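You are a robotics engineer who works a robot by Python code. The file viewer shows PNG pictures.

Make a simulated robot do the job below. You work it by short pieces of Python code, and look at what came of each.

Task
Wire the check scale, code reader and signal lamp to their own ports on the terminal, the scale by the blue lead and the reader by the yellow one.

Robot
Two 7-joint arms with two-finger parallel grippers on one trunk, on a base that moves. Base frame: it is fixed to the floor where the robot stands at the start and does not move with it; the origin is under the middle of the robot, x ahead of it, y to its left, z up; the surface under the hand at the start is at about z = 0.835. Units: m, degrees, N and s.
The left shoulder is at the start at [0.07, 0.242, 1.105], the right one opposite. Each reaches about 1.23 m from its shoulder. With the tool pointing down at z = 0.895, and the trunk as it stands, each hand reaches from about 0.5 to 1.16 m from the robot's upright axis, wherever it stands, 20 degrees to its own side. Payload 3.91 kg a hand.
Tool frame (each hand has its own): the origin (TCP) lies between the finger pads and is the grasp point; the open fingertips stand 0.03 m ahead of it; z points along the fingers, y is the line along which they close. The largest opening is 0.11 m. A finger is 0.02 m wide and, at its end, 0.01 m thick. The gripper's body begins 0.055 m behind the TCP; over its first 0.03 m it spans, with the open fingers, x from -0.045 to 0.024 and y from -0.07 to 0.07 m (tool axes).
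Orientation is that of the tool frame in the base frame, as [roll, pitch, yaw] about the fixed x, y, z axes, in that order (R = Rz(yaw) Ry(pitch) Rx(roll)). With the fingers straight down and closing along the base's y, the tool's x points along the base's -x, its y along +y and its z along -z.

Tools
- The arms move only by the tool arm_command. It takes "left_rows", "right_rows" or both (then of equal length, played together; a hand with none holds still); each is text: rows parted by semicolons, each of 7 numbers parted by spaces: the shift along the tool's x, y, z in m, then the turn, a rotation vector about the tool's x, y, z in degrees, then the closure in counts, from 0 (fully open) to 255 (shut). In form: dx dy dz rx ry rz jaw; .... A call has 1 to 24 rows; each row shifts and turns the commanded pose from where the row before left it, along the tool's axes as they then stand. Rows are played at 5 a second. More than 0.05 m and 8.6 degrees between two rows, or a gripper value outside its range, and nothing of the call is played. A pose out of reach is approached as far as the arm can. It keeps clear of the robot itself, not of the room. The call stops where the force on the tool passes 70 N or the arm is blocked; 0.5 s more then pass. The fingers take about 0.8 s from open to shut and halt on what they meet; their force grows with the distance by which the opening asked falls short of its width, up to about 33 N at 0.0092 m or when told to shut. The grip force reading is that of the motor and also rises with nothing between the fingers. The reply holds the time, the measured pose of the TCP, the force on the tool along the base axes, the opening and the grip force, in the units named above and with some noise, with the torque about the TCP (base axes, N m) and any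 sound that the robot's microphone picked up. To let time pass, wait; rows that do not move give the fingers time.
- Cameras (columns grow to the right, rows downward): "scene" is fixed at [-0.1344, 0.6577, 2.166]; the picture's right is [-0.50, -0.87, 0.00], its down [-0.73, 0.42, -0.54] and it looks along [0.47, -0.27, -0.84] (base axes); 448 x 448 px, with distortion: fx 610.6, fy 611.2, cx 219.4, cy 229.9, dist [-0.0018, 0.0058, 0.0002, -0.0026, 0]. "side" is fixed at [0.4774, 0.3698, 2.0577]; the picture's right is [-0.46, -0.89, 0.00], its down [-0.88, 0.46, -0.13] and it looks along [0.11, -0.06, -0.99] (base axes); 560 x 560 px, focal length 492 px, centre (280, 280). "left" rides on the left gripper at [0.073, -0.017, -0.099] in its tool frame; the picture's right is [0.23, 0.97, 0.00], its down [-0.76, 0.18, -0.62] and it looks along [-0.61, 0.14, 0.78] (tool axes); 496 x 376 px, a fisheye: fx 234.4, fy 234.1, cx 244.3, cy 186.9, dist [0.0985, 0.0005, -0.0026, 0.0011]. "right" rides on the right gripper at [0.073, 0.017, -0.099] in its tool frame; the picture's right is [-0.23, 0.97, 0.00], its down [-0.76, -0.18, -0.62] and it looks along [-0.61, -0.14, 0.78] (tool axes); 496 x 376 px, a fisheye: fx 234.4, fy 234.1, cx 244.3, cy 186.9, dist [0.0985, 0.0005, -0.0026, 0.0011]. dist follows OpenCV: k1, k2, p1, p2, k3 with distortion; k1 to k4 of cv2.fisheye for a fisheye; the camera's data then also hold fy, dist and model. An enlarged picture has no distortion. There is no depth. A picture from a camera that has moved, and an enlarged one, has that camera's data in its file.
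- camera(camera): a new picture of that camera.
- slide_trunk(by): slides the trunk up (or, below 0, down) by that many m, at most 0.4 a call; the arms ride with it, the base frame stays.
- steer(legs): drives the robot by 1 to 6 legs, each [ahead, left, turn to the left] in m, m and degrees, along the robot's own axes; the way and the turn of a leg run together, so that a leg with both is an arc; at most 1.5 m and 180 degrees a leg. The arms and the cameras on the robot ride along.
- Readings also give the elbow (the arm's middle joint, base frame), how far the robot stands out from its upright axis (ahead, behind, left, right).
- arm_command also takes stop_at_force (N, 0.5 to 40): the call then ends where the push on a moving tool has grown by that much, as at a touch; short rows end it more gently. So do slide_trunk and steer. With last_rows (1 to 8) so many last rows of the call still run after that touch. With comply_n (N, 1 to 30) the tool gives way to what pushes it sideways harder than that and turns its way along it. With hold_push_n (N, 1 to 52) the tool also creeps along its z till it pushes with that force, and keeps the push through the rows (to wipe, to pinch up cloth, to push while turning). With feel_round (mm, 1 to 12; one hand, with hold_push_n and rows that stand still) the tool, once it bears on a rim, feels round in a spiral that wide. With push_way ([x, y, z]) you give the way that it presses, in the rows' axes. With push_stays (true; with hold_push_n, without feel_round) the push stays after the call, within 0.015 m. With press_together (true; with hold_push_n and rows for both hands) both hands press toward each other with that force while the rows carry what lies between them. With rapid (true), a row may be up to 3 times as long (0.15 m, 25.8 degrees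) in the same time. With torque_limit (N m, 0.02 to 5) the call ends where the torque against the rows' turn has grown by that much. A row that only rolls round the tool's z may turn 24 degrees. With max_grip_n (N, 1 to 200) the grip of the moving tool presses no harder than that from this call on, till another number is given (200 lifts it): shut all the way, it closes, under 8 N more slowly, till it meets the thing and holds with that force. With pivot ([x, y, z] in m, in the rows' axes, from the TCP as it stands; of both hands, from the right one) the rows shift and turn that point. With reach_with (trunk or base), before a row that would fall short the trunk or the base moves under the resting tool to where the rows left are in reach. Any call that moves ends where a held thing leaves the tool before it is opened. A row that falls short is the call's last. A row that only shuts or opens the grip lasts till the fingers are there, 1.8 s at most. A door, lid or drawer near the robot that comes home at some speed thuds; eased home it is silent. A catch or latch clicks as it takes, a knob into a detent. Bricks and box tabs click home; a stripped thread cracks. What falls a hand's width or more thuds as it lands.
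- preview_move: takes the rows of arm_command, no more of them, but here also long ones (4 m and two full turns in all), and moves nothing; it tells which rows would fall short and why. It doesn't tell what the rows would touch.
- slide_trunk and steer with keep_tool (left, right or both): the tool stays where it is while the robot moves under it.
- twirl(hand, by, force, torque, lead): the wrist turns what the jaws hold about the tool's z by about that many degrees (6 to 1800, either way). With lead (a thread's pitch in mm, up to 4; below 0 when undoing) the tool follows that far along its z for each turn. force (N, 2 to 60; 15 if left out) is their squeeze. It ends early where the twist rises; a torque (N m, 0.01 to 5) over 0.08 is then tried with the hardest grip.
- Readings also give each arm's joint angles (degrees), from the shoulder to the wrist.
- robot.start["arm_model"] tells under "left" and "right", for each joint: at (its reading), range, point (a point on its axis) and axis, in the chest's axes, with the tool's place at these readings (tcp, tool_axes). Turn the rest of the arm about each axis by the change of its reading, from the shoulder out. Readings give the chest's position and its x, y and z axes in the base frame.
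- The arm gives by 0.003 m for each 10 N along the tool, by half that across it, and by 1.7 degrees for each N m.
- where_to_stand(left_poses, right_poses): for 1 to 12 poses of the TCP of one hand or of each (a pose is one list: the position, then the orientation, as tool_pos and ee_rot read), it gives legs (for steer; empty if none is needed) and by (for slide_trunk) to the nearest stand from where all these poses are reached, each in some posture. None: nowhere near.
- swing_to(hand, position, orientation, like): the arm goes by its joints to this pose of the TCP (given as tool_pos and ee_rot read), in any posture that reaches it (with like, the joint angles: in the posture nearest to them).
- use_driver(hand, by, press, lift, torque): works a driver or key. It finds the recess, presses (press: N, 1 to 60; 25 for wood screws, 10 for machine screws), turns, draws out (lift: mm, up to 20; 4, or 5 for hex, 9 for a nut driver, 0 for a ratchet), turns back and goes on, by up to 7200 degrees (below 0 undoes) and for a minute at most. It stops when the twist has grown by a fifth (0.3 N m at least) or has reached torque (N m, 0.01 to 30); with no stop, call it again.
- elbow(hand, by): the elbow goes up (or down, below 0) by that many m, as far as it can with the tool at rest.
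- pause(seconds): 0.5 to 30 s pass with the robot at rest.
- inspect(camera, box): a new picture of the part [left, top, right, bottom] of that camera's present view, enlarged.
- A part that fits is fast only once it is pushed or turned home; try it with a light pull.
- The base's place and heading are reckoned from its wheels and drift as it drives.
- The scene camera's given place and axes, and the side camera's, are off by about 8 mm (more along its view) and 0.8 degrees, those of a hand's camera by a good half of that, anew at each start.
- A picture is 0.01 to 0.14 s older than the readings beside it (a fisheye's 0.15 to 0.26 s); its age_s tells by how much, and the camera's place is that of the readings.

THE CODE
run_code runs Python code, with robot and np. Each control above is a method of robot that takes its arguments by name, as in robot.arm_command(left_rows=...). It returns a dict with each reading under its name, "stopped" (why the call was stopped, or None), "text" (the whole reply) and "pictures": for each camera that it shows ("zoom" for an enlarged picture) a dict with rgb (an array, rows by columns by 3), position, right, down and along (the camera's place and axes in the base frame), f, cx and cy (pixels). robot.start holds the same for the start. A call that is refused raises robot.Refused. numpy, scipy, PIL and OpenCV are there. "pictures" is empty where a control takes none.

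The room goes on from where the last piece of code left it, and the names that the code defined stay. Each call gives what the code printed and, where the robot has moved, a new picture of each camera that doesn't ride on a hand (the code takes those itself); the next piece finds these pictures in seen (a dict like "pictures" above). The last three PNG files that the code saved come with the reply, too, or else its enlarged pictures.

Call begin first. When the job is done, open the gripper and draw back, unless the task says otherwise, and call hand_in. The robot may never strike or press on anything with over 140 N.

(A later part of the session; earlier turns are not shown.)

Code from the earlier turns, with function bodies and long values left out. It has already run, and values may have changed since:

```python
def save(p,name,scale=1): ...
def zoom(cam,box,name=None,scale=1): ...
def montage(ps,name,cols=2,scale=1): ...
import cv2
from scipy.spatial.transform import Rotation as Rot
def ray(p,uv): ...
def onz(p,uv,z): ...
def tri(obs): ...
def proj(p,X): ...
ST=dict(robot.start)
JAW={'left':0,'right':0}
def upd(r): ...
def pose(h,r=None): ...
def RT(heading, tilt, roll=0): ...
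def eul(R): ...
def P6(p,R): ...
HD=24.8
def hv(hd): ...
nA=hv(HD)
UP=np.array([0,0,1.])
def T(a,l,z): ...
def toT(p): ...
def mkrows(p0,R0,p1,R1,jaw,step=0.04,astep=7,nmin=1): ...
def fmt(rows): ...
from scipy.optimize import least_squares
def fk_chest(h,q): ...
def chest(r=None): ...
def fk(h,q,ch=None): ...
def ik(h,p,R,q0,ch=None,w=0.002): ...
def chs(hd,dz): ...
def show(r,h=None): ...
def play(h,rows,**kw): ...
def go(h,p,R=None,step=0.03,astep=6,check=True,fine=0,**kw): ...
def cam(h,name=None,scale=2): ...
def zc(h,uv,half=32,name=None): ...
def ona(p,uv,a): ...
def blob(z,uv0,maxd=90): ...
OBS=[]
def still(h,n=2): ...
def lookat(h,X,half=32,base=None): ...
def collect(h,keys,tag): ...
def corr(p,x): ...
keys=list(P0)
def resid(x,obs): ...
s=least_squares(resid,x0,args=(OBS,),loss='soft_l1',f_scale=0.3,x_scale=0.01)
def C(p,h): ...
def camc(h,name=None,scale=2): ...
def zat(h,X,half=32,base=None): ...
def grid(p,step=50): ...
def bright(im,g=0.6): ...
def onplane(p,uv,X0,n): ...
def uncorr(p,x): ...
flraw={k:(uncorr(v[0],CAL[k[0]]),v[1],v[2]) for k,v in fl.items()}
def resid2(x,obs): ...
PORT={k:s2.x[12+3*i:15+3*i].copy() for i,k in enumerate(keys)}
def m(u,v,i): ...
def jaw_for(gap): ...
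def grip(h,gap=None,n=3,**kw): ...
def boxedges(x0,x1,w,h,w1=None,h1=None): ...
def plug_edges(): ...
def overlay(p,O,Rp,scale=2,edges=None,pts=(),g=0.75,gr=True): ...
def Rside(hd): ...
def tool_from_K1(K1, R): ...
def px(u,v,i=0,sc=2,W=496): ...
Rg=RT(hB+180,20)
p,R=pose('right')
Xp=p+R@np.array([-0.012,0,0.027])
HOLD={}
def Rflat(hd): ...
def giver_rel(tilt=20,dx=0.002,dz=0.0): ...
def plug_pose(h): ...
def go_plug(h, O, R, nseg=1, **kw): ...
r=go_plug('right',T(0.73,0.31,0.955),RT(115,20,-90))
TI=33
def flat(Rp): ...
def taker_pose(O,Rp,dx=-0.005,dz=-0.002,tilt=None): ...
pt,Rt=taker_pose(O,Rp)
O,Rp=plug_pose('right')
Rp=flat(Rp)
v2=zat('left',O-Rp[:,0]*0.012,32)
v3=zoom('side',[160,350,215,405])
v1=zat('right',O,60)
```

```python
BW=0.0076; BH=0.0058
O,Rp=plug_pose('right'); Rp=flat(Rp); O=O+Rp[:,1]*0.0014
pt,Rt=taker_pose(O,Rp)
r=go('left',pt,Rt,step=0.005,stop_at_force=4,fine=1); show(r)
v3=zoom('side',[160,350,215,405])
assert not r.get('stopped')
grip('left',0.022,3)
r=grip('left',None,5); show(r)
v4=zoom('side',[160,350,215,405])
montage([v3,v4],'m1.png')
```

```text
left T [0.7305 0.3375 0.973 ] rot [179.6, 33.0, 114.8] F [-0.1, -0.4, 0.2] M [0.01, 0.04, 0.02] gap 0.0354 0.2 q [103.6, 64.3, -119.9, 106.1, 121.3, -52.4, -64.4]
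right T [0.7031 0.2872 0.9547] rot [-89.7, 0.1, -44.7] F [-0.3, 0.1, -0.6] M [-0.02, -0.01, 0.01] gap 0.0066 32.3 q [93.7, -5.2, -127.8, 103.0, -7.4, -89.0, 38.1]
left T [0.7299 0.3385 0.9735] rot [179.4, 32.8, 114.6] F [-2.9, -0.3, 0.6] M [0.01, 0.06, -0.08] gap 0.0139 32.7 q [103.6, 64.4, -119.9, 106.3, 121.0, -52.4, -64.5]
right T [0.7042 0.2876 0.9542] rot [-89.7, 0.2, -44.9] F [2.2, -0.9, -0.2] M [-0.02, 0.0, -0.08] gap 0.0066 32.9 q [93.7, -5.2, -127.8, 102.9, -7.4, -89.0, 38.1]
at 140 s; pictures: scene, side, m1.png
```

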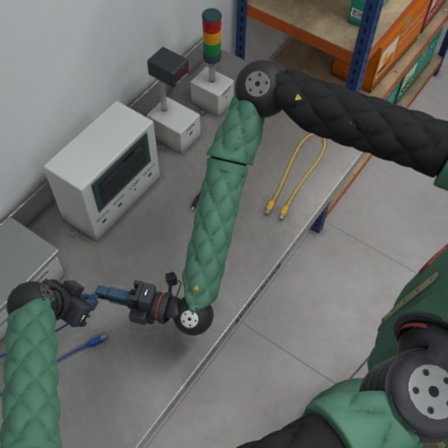

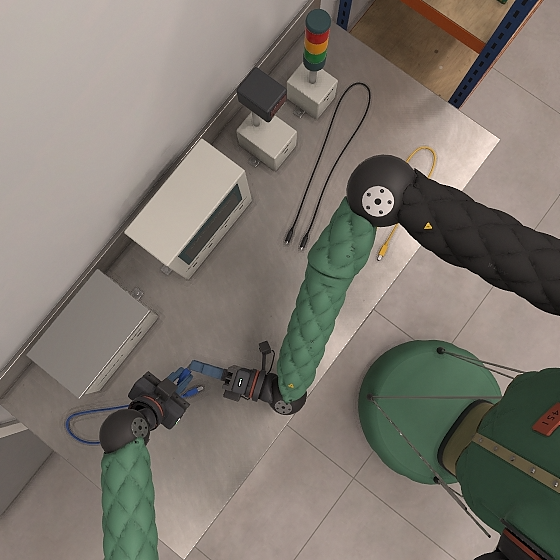

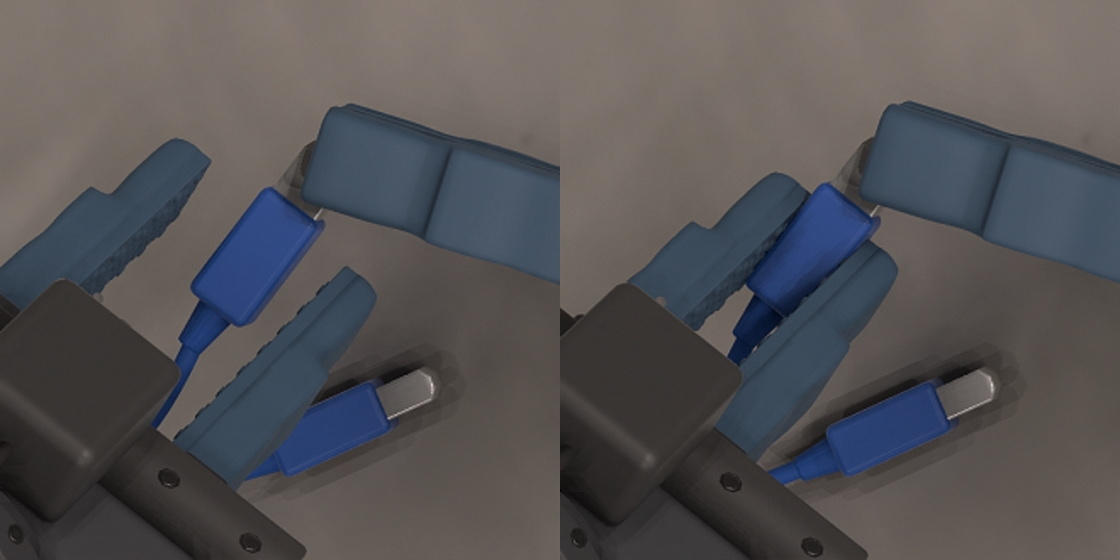

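```python
grip('right',0.03,4)
p,R=pose('right'); go('right',p-R[:,2]*0.05-Rp[:,1]*0.0,R,step=0.015)
def taker_rel(dx=-0.005,dz=-0.002,tilt=None):
    p,R=taker_pose(np.zeros(3),np.eye(3),dx,dz,tilt); return R.T@(-p),R.T
HOLD['left']=taker_rel()
grip('right',0.08,3); still('left',2); show(ST)
O,Rp=plug_pose('left')
v2=zat('left',O,28); v1=zat('right',O,24)
montage([overlay(v2,O,Rp),overlay(v1,O,Rp)],'m1.png')
```

```text
left T [0.7311 0.3378 0.9736] rot [179.4, 32.9, 114.7] F [-0.2, -0.8, -0.1] M [-0.02, 0.0, 0.01] gap 0.0139 33.4 q [103.5, 64.2, -120.2, 106.1, 121.2, -52.0, -64.6]
right T [0.6574 0.2694 0.9543] rot [-90.1, 0.1, -44.8] F [0.9, 0.5, -0.3] M [-0.01, -0.01, 0.01] gap 0.08 0.0 q [93.2, -4.7, -128.2, 108.6, -7.9, -94.4, 37.4]
at 144 s; pictures: scene, side, m1.png
```

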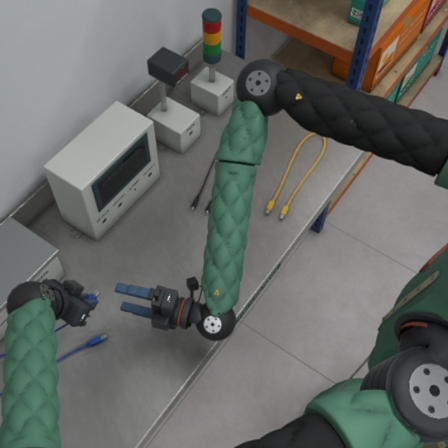

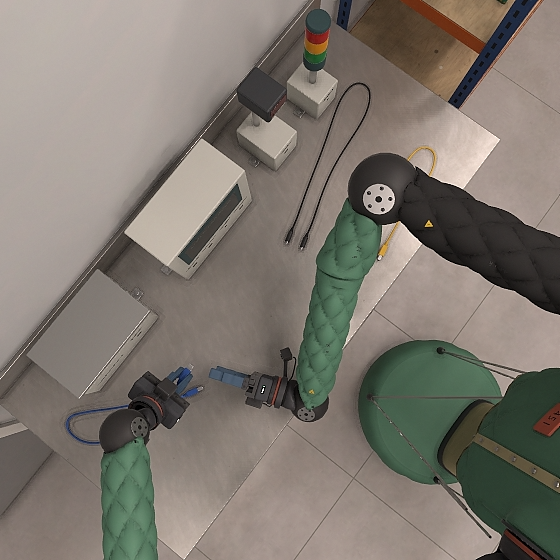

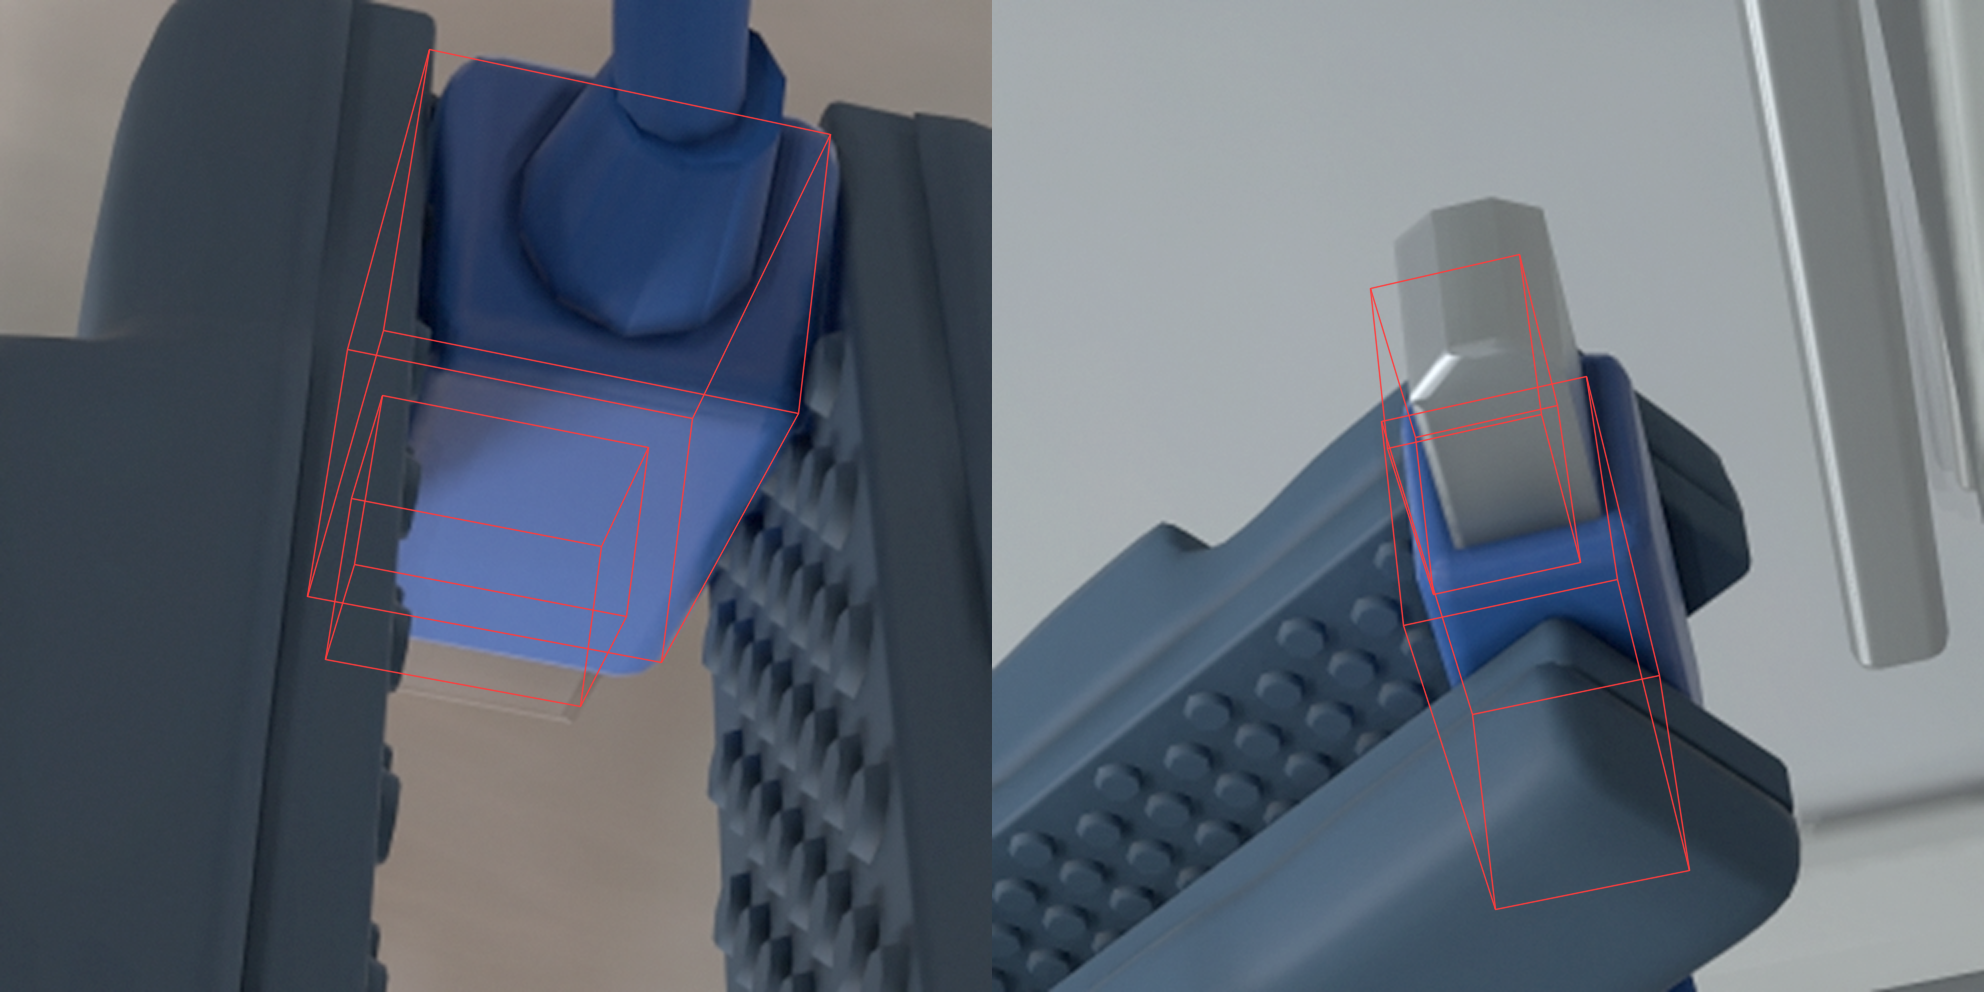

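```python
o,Rr=HOLD['left']; HOLD['left']=(o+Rr@np.array([0.0015,0,0.0002]),Rr)
HD2=24.6
go('right',T(0.68,0.14,1.0),RT(HD+70,35,-30))
grip('right',0.11)
go('right',T(0.765,0.17,0.94),RT(HD+56,42))
Rin=RT(HD2,TI)
go_plug('left',T(0.78,0.33,0.94),RT(-15,TI))
go_plug('left',T(0.84,0.33,0.887),Rin); still('left',3); show(ST)
O,Rp=plug_pose('left')
pl=camc('left','l.png'); pr=camc('right','r.png')
v2=zat('left',PORT['sc'],28,pl); v1=zat('right',PORT['sc']-nA*0.015,24,pr)
montage([overlay(v2,O,Rp,pts=[PORT['sc']]),overlay(v1,O,Rp,pts=[PORT['sc']])],'m1.png')
```

```text
left T [0.81   0.3297 0.9069] rot [-180.0, 33.1, -155.6] F [0.4, 0.5, 0.2] M [0.05, 0.01, 0.02] gap 0.0138 33.5 q [94.2, 57.1, -116.7, 110.1, 49.3, -51.6, 71.6]
right T [0.7634 0.1691 0.9397] rot [-179.8, 41.7, -99.0] F [0.3, -0.6, 0.8] M [0.0, -0.01, 0.01] gap 0.1096 0.0 q [86.8, 21.5, -105.0, 103.0, 54.6, -39.6, 42.8]
at 157 s; pictures: scene, side, l.png, r.png, m1.png
```

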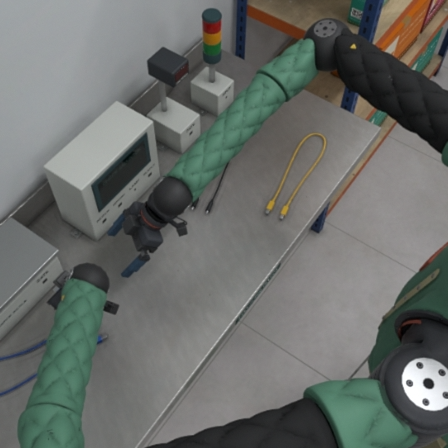

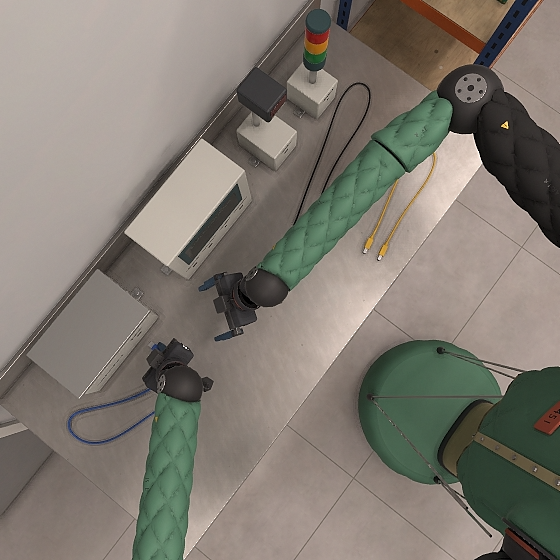

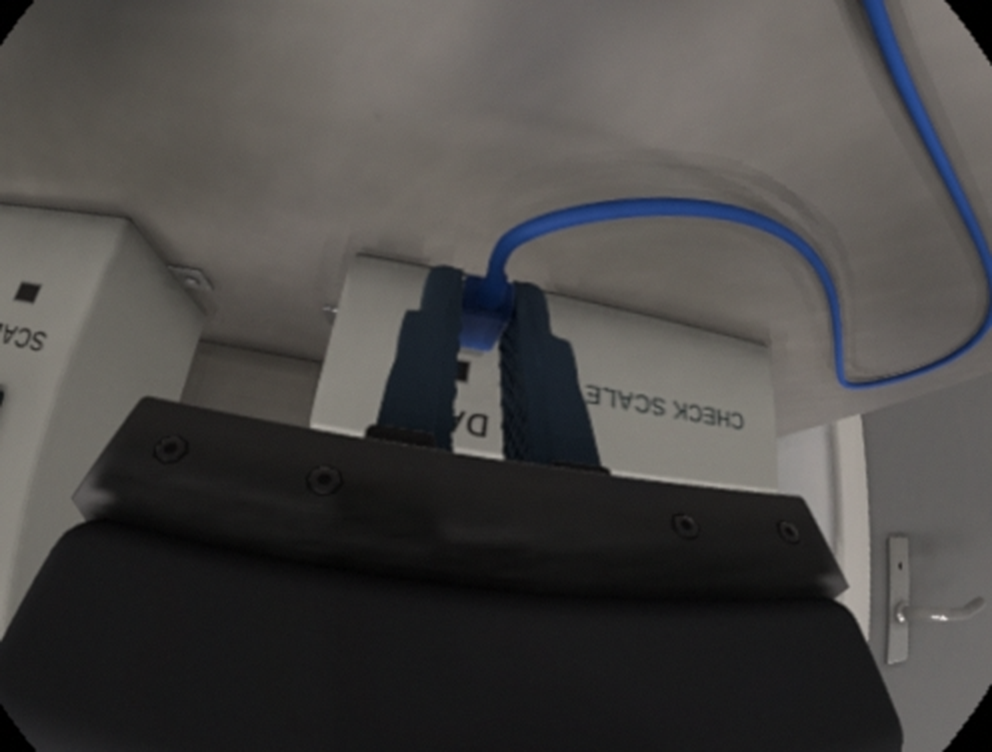

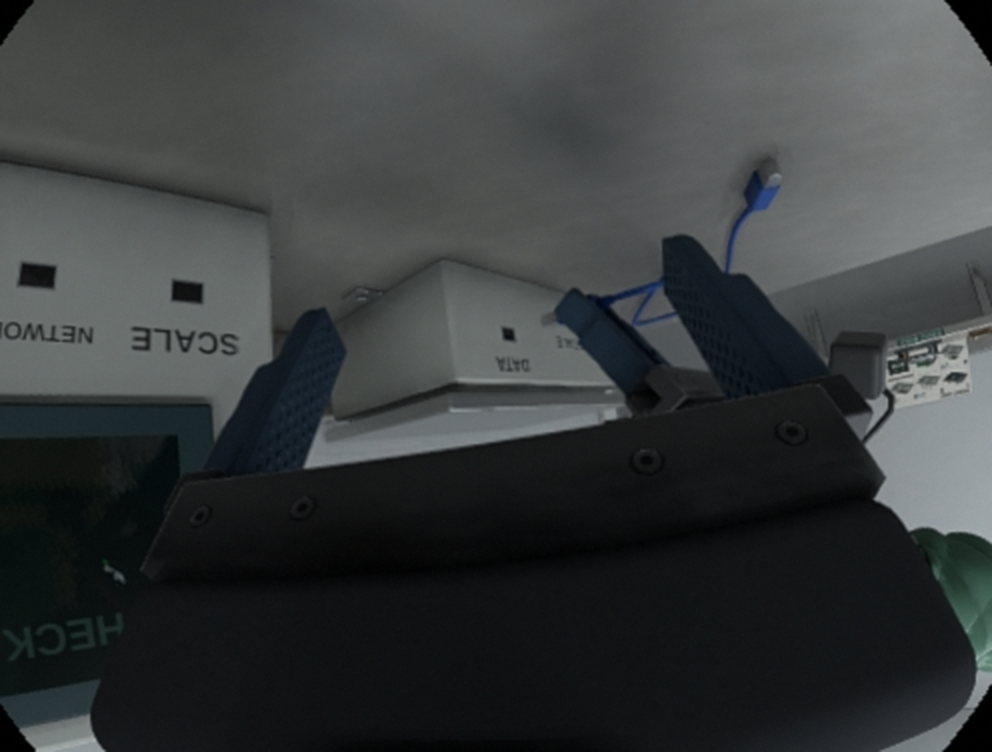

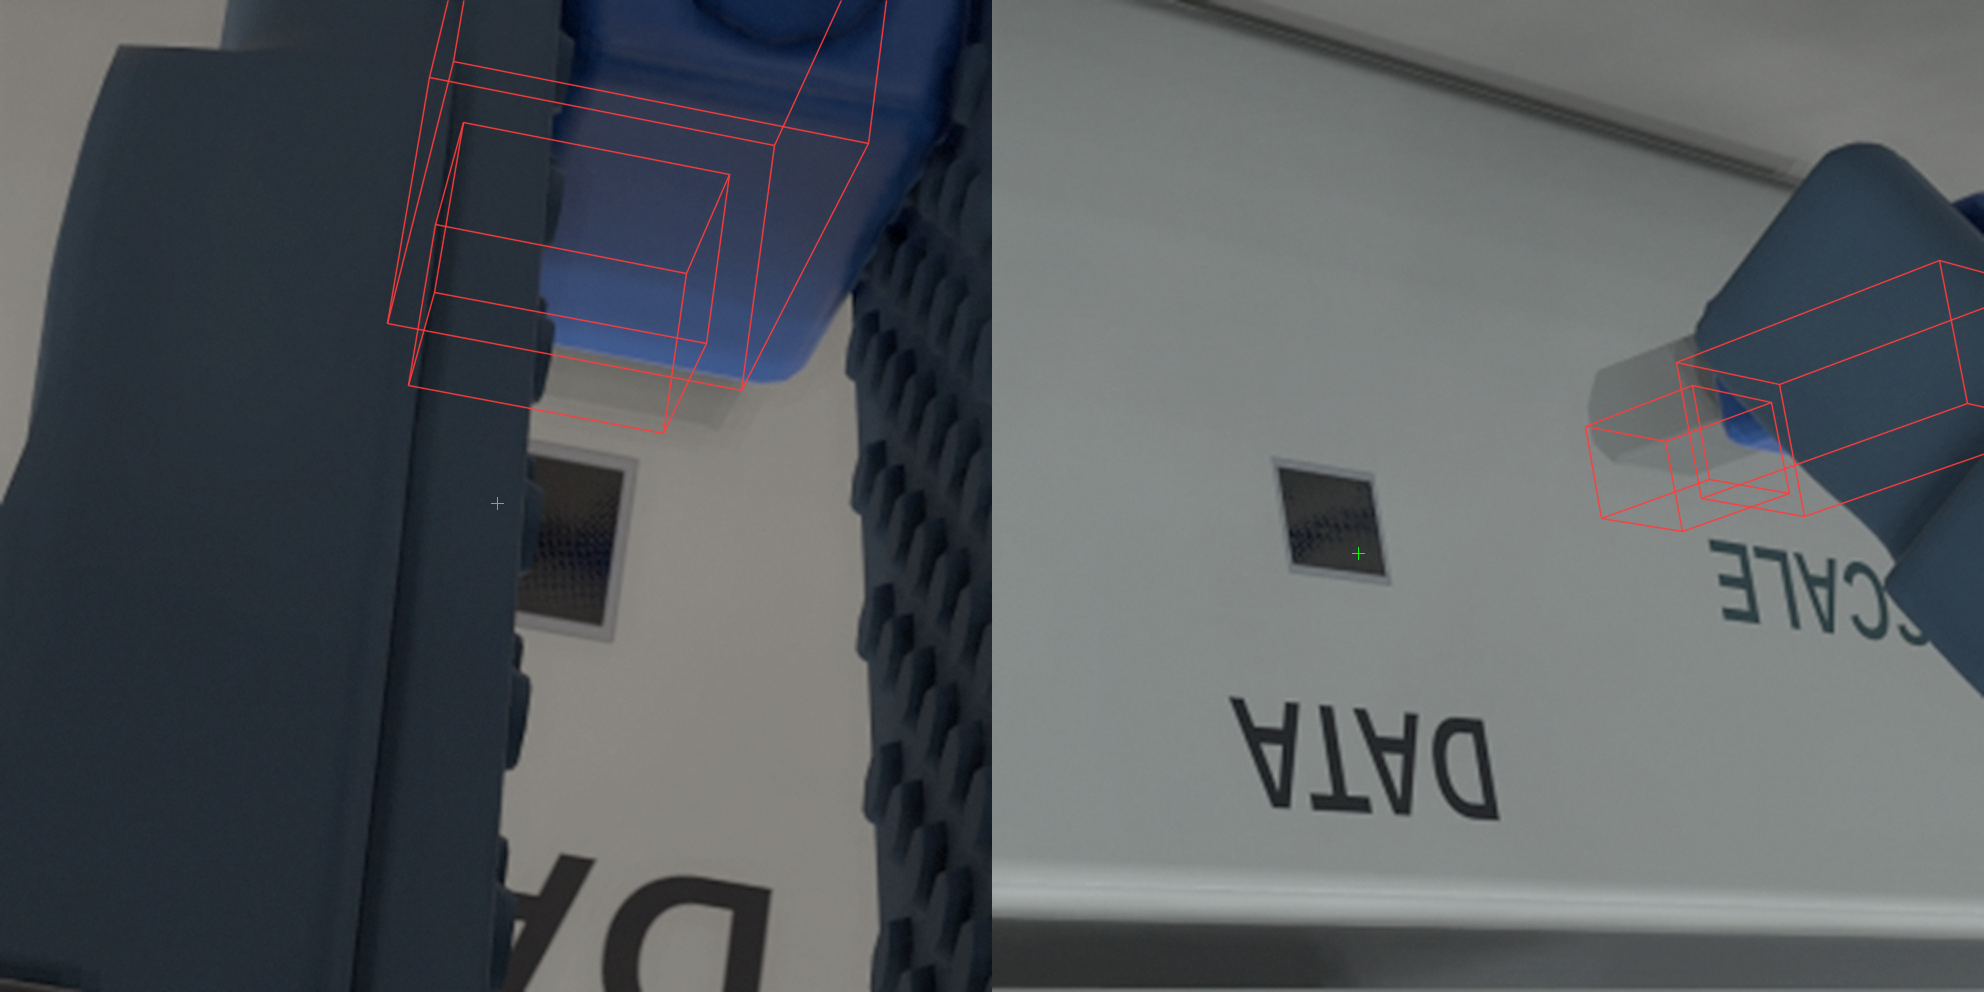

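```python
def cam_in_tool(h,p):
    t,R=pose(h); return R.T@(p['position']-t)*1000, R.T@p['along'], R.T@p['right']
print(cam_in_tool('left',v2),cam_in_tool('left',pl))
print({k:v for k,v in v2.items() if k!='rgb'})
for i in range(3):
    r=upd(robot.pause(seconds=0.5)); show(r,'left')
    print(cam_in_tool('left',camc('left')))
O,Rp=plug_pose('left')
v2=zat('left',O,28); v3=zat('left',PORT['sc'],28)
print({k:v for k,v in v2.items() if k!='rgb'})
montage([overlay(v2,O,Rp,pts=[PORT['sc']]),overlay(v3,O,Rp,pts=[PORT['sc']])],'m1.png')
```

```text
(array([  68.9011,  -11.8894, -100.8158]), array([-0.595 ,  0.1408,  0.7913]), array([ 0.2268,  0.9739, -0.0027])) (array([  68.9011,  -11.8894, -100.8158]), array([-0.595 ,  0.1408,  0.7913]), array([ 0.2268,  0.9739, -0.0027]))
{'position': array([0.4992, 0.5816, 0.9537]), 'right': array([-0.5767,  0.8079, -0.1216]), 'down': array([0.2107, 0.2909, 0.9333]), 'along': array([ 0.7893,  0.5126, -0.338 ]), 'f': 1850.3, 'cx': 386.3, 'cy': 279.1, 'age_s': 0.195}
left T [0.81   0.3299 0.9069] rot [-180.0, 33.1, -155.6] F [0.1, 0.1, 0.2] M [0.02, -0.04, -0.01] gap 0.0138 33.0 q [94.2, 57.1, -116.7, 110.1, 49.3, -51.6, 71.6]
(array([  68.9014,  -11.8889, -100.8152]), array([-0.5949,  0.1407,  0.7913]), array([ 0.2269,  0.9739, -0.0026]))
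left T [0.81   0.3299 0.9069] rot [-180.0, 33.1, -155.6] F [0.0, -0.1, -0.7] M [-0.03, 0.02, 0.01] gap 0.0138 33.5 q [94.2, 57.1, -116.7, 110.1, 49.3, -51.6, 71.6]
(array([  68.9775,  -11.8479, -100.8652]), array([-0.595 ,  0.1407,  0.7913]), array([ 0.2268,  0.9739, -0.0026]))
left T [0.8099 0.3298 0.9069] rot [-180.0, 33.1, -155.6] F [-0.7, -0.1, -0.5] M [0.02, -0.01, -0.01] gap 0.0138 33.0 q [94.2, 57.1, -116.7, 110.1, 49.3, -51.6, 71.6]
(array([  68.9011,  -11.8893, -100.8153]), array([-0.595 ,  0.1407,  0.7913]), array([ 0.2268,  0.9739, -0.0026]))
{'position': array([0.4991, 0.5817, 0.9537]), 'right': array([-0.5766,  0.8079, -0.1217]), 'down': array([0.2107, 0.2909, 0.9333]), 'along': array([ 0.7894,  0.5125, -0.338 ]), 'f': 1850.3, 'cx': 347.0, 'cy': 416.2, 'age_s': 0.189}
at 158 s; pictures: scene, side, m1.png
```

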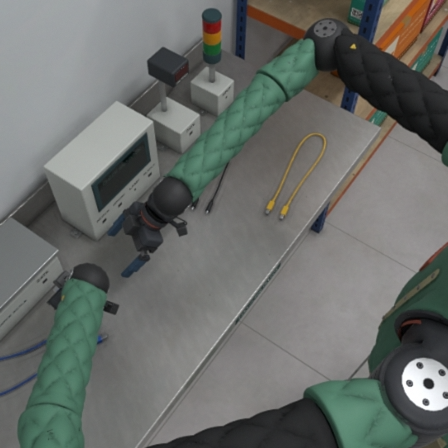

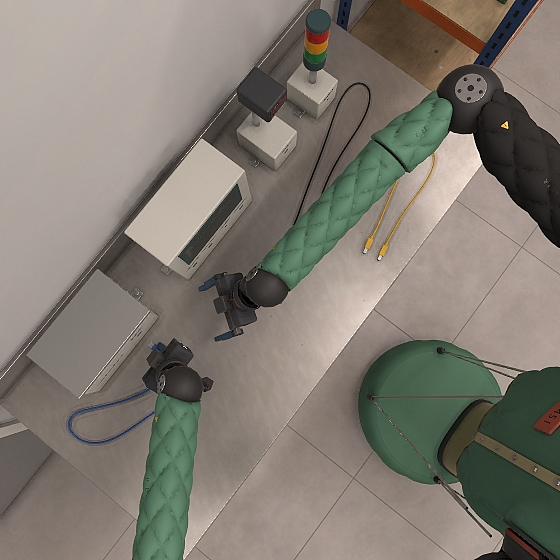

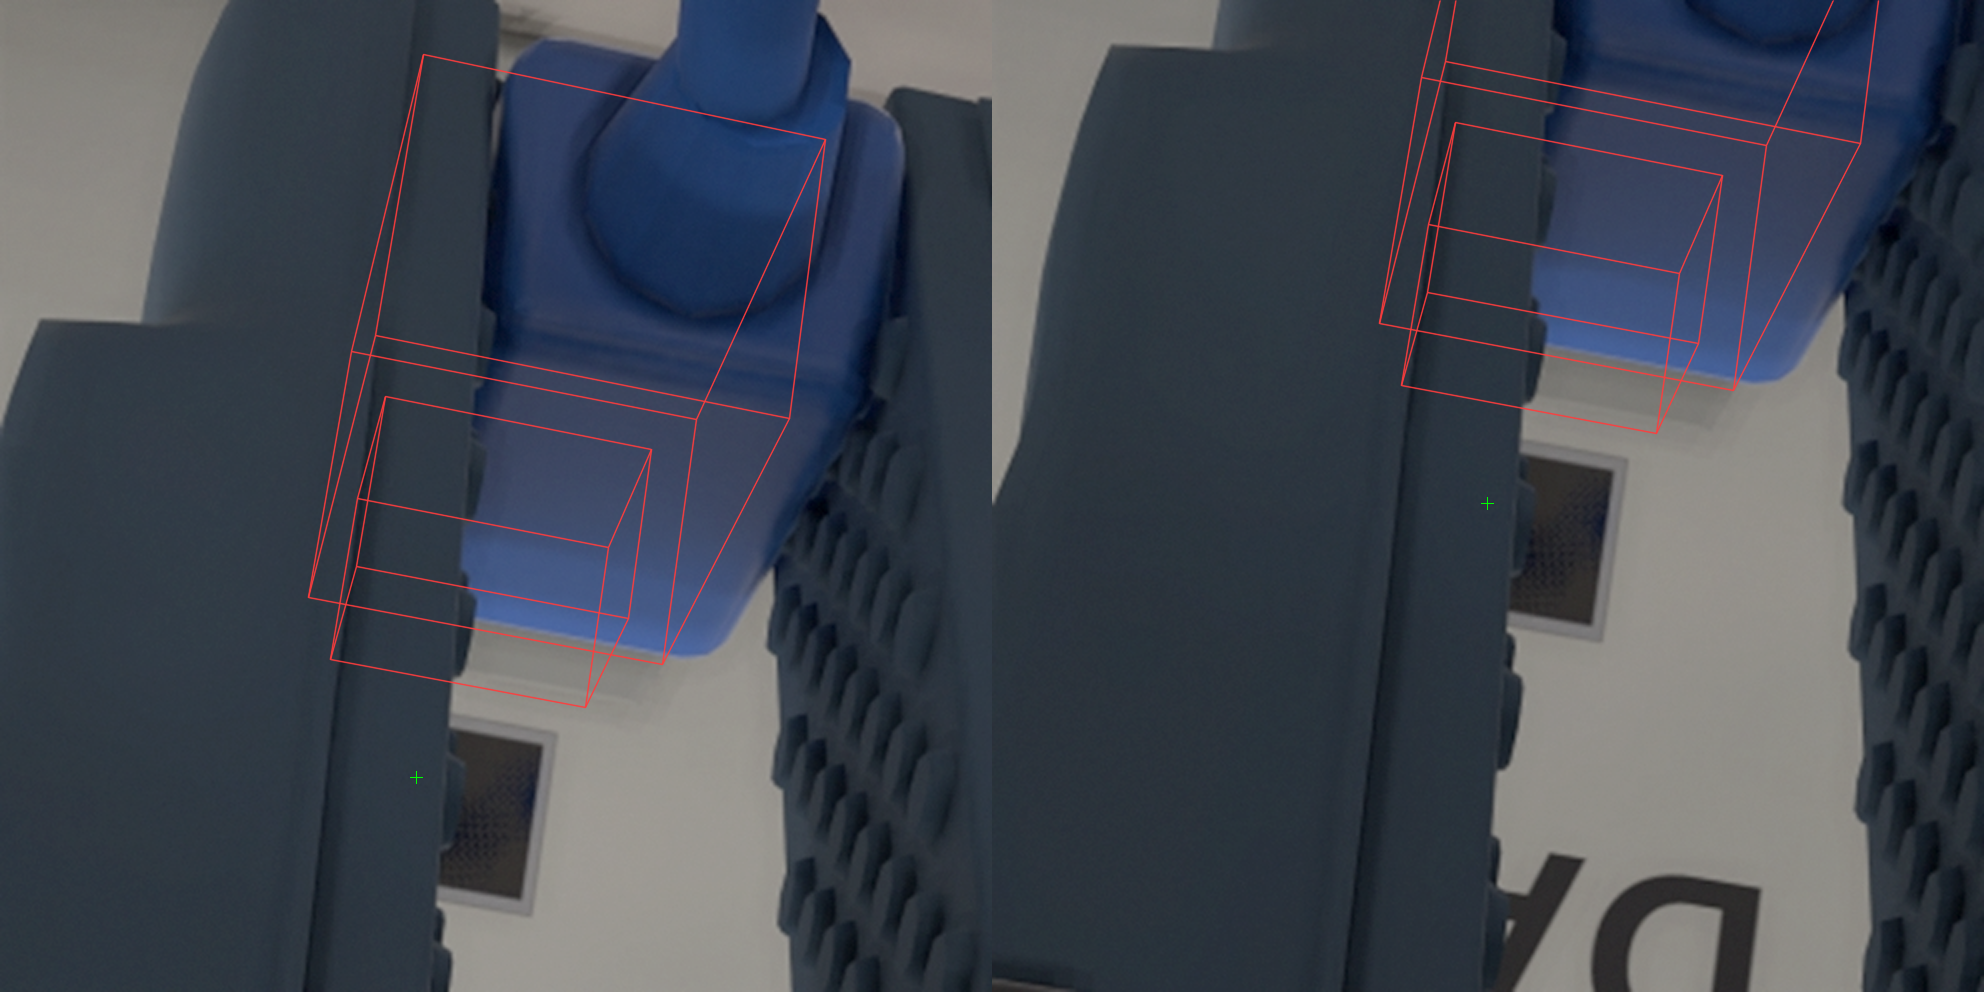

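```python
va=zat('left',O,28)
r=grip('left',0.0065,5); show(r,'left')
O,Rp=plug_pose('left')
vb=zat('left',O,28)
montage([overlay(va,O,Rp,pts=[PORT['sc']]),overlay(vb,O,Rp,pts=[PORT['sc']])],'m1.png',scale=0.7)
```

```text
left T [0.8099 0.3298 0.9069] rot [-180.0, 33.1, -155.6] F [-0.5, 0.1, -0.5] M [0.0, -0.01, 0.06] gap 0.0138 32.9 q [94.2, 57.1, -116.7, 110.1, 49.3, -51.6, 71.6]
at 159 s; pictures: scene, side, m1.png
```

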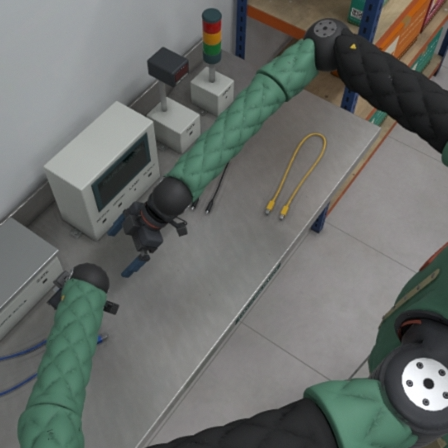

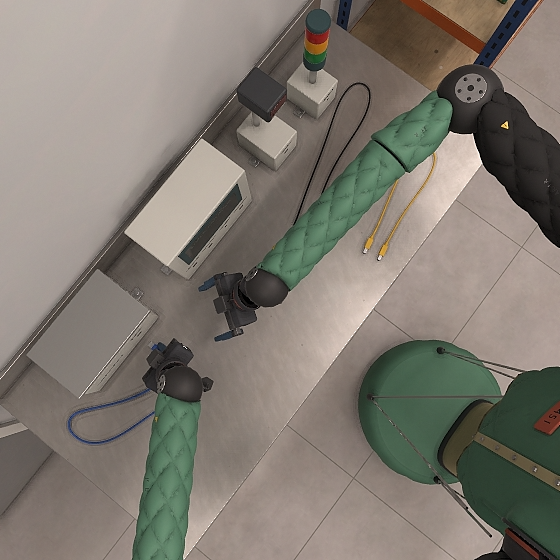

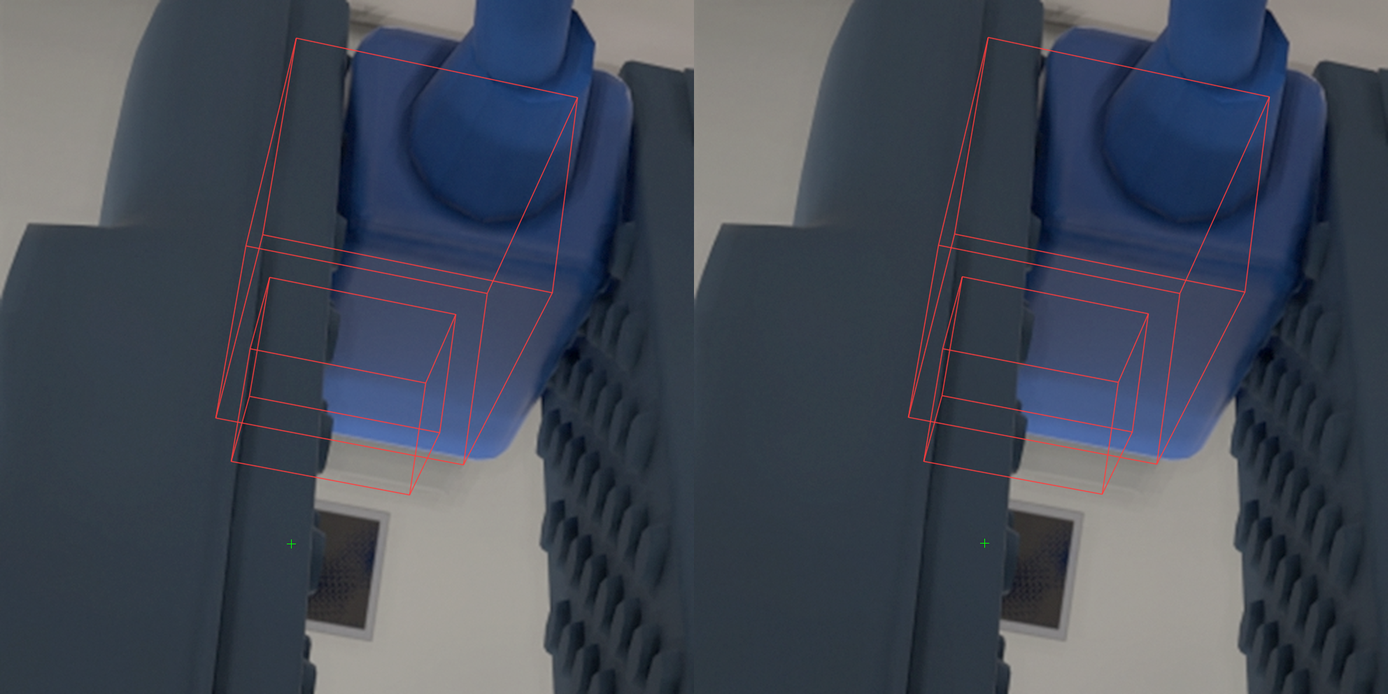

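```python
for k,(z,p,R) in flraw.items():
    print(k,(R.T@(z['position']-p)*1000).round(2),(R.T@z['along']).round(4),(R.T@z['right']).round(4),z['f'],z['cx'],z['cy'])
z=cam('left'); print(cam_in_tool('left',z)); z=cam('right'); print(cam_in_tool('right',z))
import os,glob
fs=sorted(glob.glob('*'),key=os.path.getmtime); print(len(fs),fs[-60:])
```

```text
('left', -1) [ 74.81 -19.09 -97.55] [-0.6065  0.1397  0.7827] [0.2273 0.9738 0.0023] 1539.5 905.3 540.9
('left', 1) [ 74.81 -19.09 -97.55] [-0.6065  0.1397  0.7827] [0.2273 0.9738 0.0023] 1629.0 -363.6 291.9
('right', -1) [ 71.72  16.44 -97.3 ] [-0.606  -0.1422  0.7827] [-0.2274  0.9738  0.0008] 1631.7 843.2 359.6
('right', 1) [ 71.72  16.44 -97.3 ] [-0.606  -0.1422  0.7827] [-0.2274  0.9738  0.0008] 1527.5 -402.7 595.9
(array([ 72.9669, -16.4833, -99.0158]), array([-0.6055,  0.1417,  0.7832]), array([0.2281, 0.9736, 0.0003]))
(array([ 73.1042,  16.621 , -98.1398]), array([-0.6057, -0.1413,  0.7831]), array([-0.2279,  0.9737, -0.0006]))
8 ['now.json', 'printed.txt', 'm2.png', 'z.png', 'l.png', 'r.png', 'm1.png', 'pics']
at 159 s; pictures: none, as the robot has not moved
```

```python
r=upd(robot.pause(seconds=1.0))
print(robot.camera(camera='left').keys())
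MOUNT={}
for h in('left','right'):
    z=cam(h); t,R=pose(h); Cc=np.array([z['right'],z['down'],z['along']]).T
    MOUNT[h]=(R.T@(z['position']-t),R.T@Cc); print(h,MOUNT[h])
def tool_from_cam(h,zraw):
    Cc=np.array([zraw['right'],zraw['down'],zraw['along']]).T
    R=Cc@MOUNT[h][1].T; U,_,Vt=np.linalg.svd(R); R=U@Vt
    return zraw['position']-R@MOUNT[h][0],R
flraw={k:(v[0],)+tool_from_cam(k[0],v[0]) for k,v in flraw.items()}
s2=least_squares(resid2,np.r_[s.x,0.0095,0.0555,0.03],args=(OBS,),x_scale=0.01)
res=s2.fun.reshape(-1,2); print('rms',res[:-8].std(0),res[-8:].T/3)
print(s2.x[:3]*1000,np.degrees(s2.x[3:6]),s2.x[6:9]*1000,np.degrees(s2.x[9:12]),s2.x[33:]*1000)
for i,k in enumerate(keys): print(k,toT(s2.x[12+3*i:15+3*i]))
CAL={'left':s2.x[:6].copy(),'right':s2.x[6:12].copy()}
PORT={k:s2.x[12+3*i:15+3*i].copy() for i,k in enumerate(keys)}
def settle(t=0.6): return upd(robot.pause(seconds=t))
O,Rp=plug_pose('left')
v2=zat('left',O,28); v1=zat('right',PORT['sc']-nA*0.015,24)
montage([overlay(v2,O,Rp,pts=[PORT['sc']]),overlay(v1,O,Rp,pts=[PORT['sc']])],'m1.png')
```

```text
dict_keys(['stopped', 'text', 'taken', 'pictures'])
left (array([ 0.073 , -0.0166, -0.099 ]), array([[ 0.2281, -0.7625, -0.6055],
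       [ 0.9736,  0.1787,  0.1417],
       [ 0.0003, -0.6219,  0.7832]]))
right (array([ 0.0731,  0.0166, -0.0981]), array([[-0.2279, -0.7624, -0.6057],
       [ 0.9737, -0.1789, -0.1413],
       [-0.0006, -0.622 ,  0.7831]]))
rms [0.5626 0.539 ] [[-0.0699 -0.0284 -0.0368  0.0967 -0.0783  0.1043 -0.1132  0.0278]
 [ 0.0524 -0.07    0.0711 -0.1227 -0.0348 -0.0344 -0.0665  0.2087]]
[0.396  2.1695 0.9938] [0.2582 0.4324 0.1051] [-1.7735  4.6355 -3.5788] [ 0.1397  0.2673 -0.1463] [ 9.4489 55.2767 29.2511]
sc [0.8826 0.3287 0.8858]
tS [0.8829 0.1193 0.8853]
tN [0.8825 0.0594 0.8854]
tL [ 0.8819 -0.0008  0.8853]
tR [ 0.8811 -0.0607  0.8855]
rd [ 0.881  -0.2403  0.8847]
lp [ 0.8794 -0.4099  0.8846]
at 160 s; pictures: scene, side, m1.png
```

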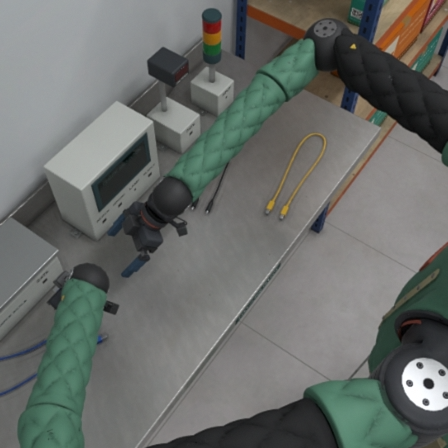

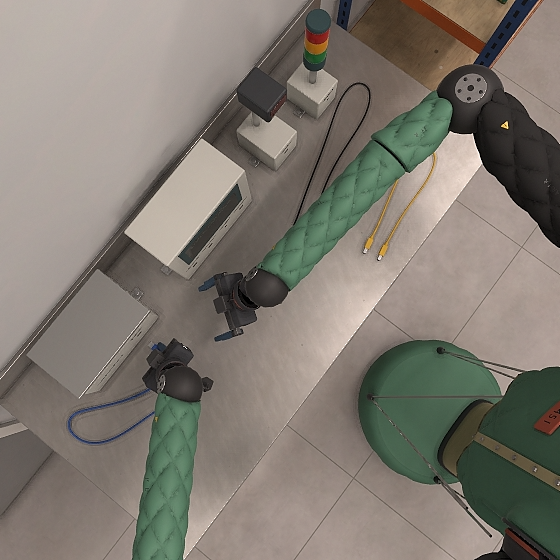

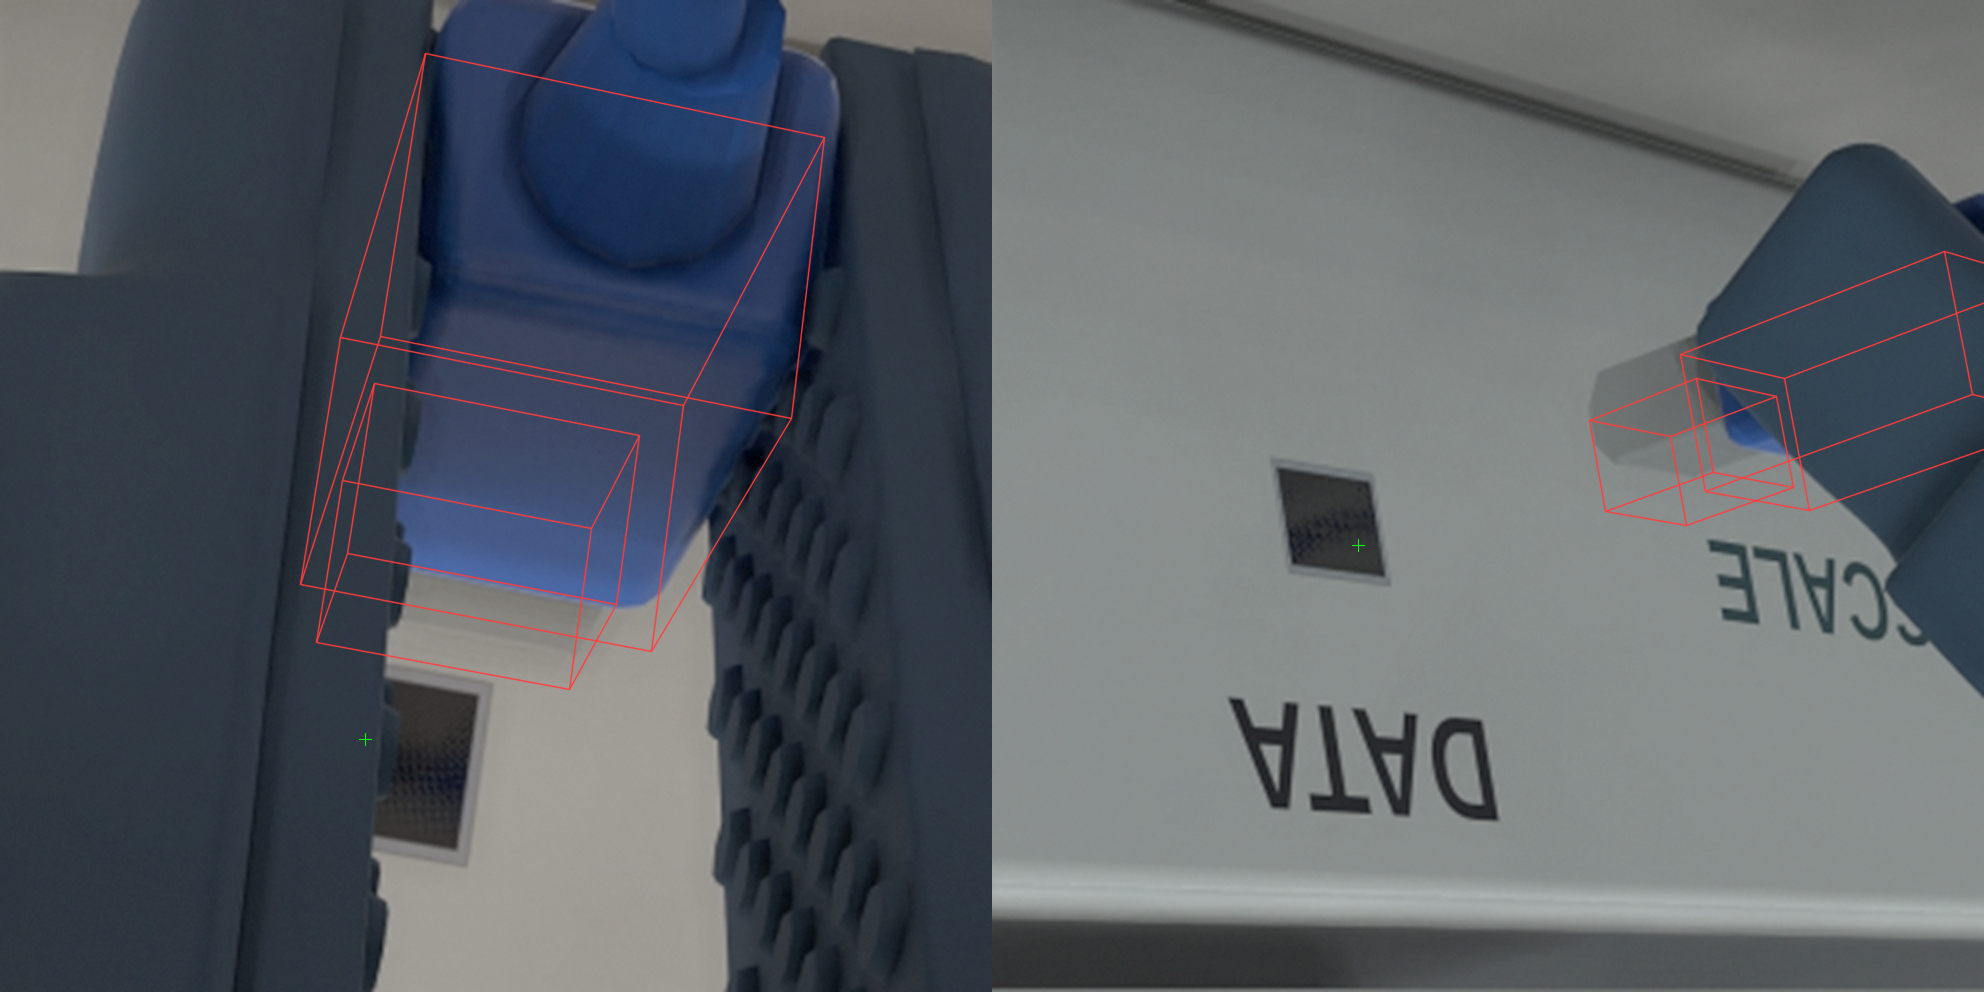

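```python
def stretch(p,lo=1,hi=99):
    im=p['rgb'].astype(np.float32); im=cv2.GaussianBlur(im,(0,0),0.8); a,b=np.percentile(im,[lo,hi])
    q=dict(p); q['rgb']=(np.clip((im-a)/(b-a),0,1)*255).astype(np.uint8); return q
def clahe(p):
    lab=cv2.cvtColor(cv2.GaussianBlur(p['rgb'],(0,0),0.8),cv2.COLOR_RGB2LAB); lab[...,0]=cv2.createCLAHE(4.0,(4,4)).apply(lab[...,0])
    q=dict(p); q['rgb']=cv2.cvtColor(lab,cv2.COLOR_LAB2RGB); return q
def up2(p,sc=2): return cv2.resize(p['rgb'],None,fx=sc,fy=sc,interpolation=cv2.INTER_CUBIC)
o,Rr=HOLD['left']; HOLD['left']=(o+Rr@np.array([0,0,-0.002]),Rr)
nI=hv(HD2); nY=hv(HD2+90)
go_plug('left',PORT['sc']-nI*0.021,Rin,step=0.008); settle(); show(ST,'left')
O,Rp=plug_pose('left'); print(toT(O))
v2=zat('left',PORT['sc']-nI*0.008,18); v1=zat('right',PORT['sc']-nI*0.010,16)
montage([up2(clahe(v2)),up2(clahe(v1))],'m1.png')
```

```text
left T [0.8288 0.3285 0.9057] rot [180.0, 33.0, -155.7] F [-0.5, 0.2, 0.2] M [0.0, 0.0, 0.02] gap 0.0138 33.4 q [93.9, 55.7, -116.0, 107.4, 50.8, -50.9, 70.1]
[0.8602 0.3283 0.8851]
at 162 s; pictures: scene, side, m1.png
```

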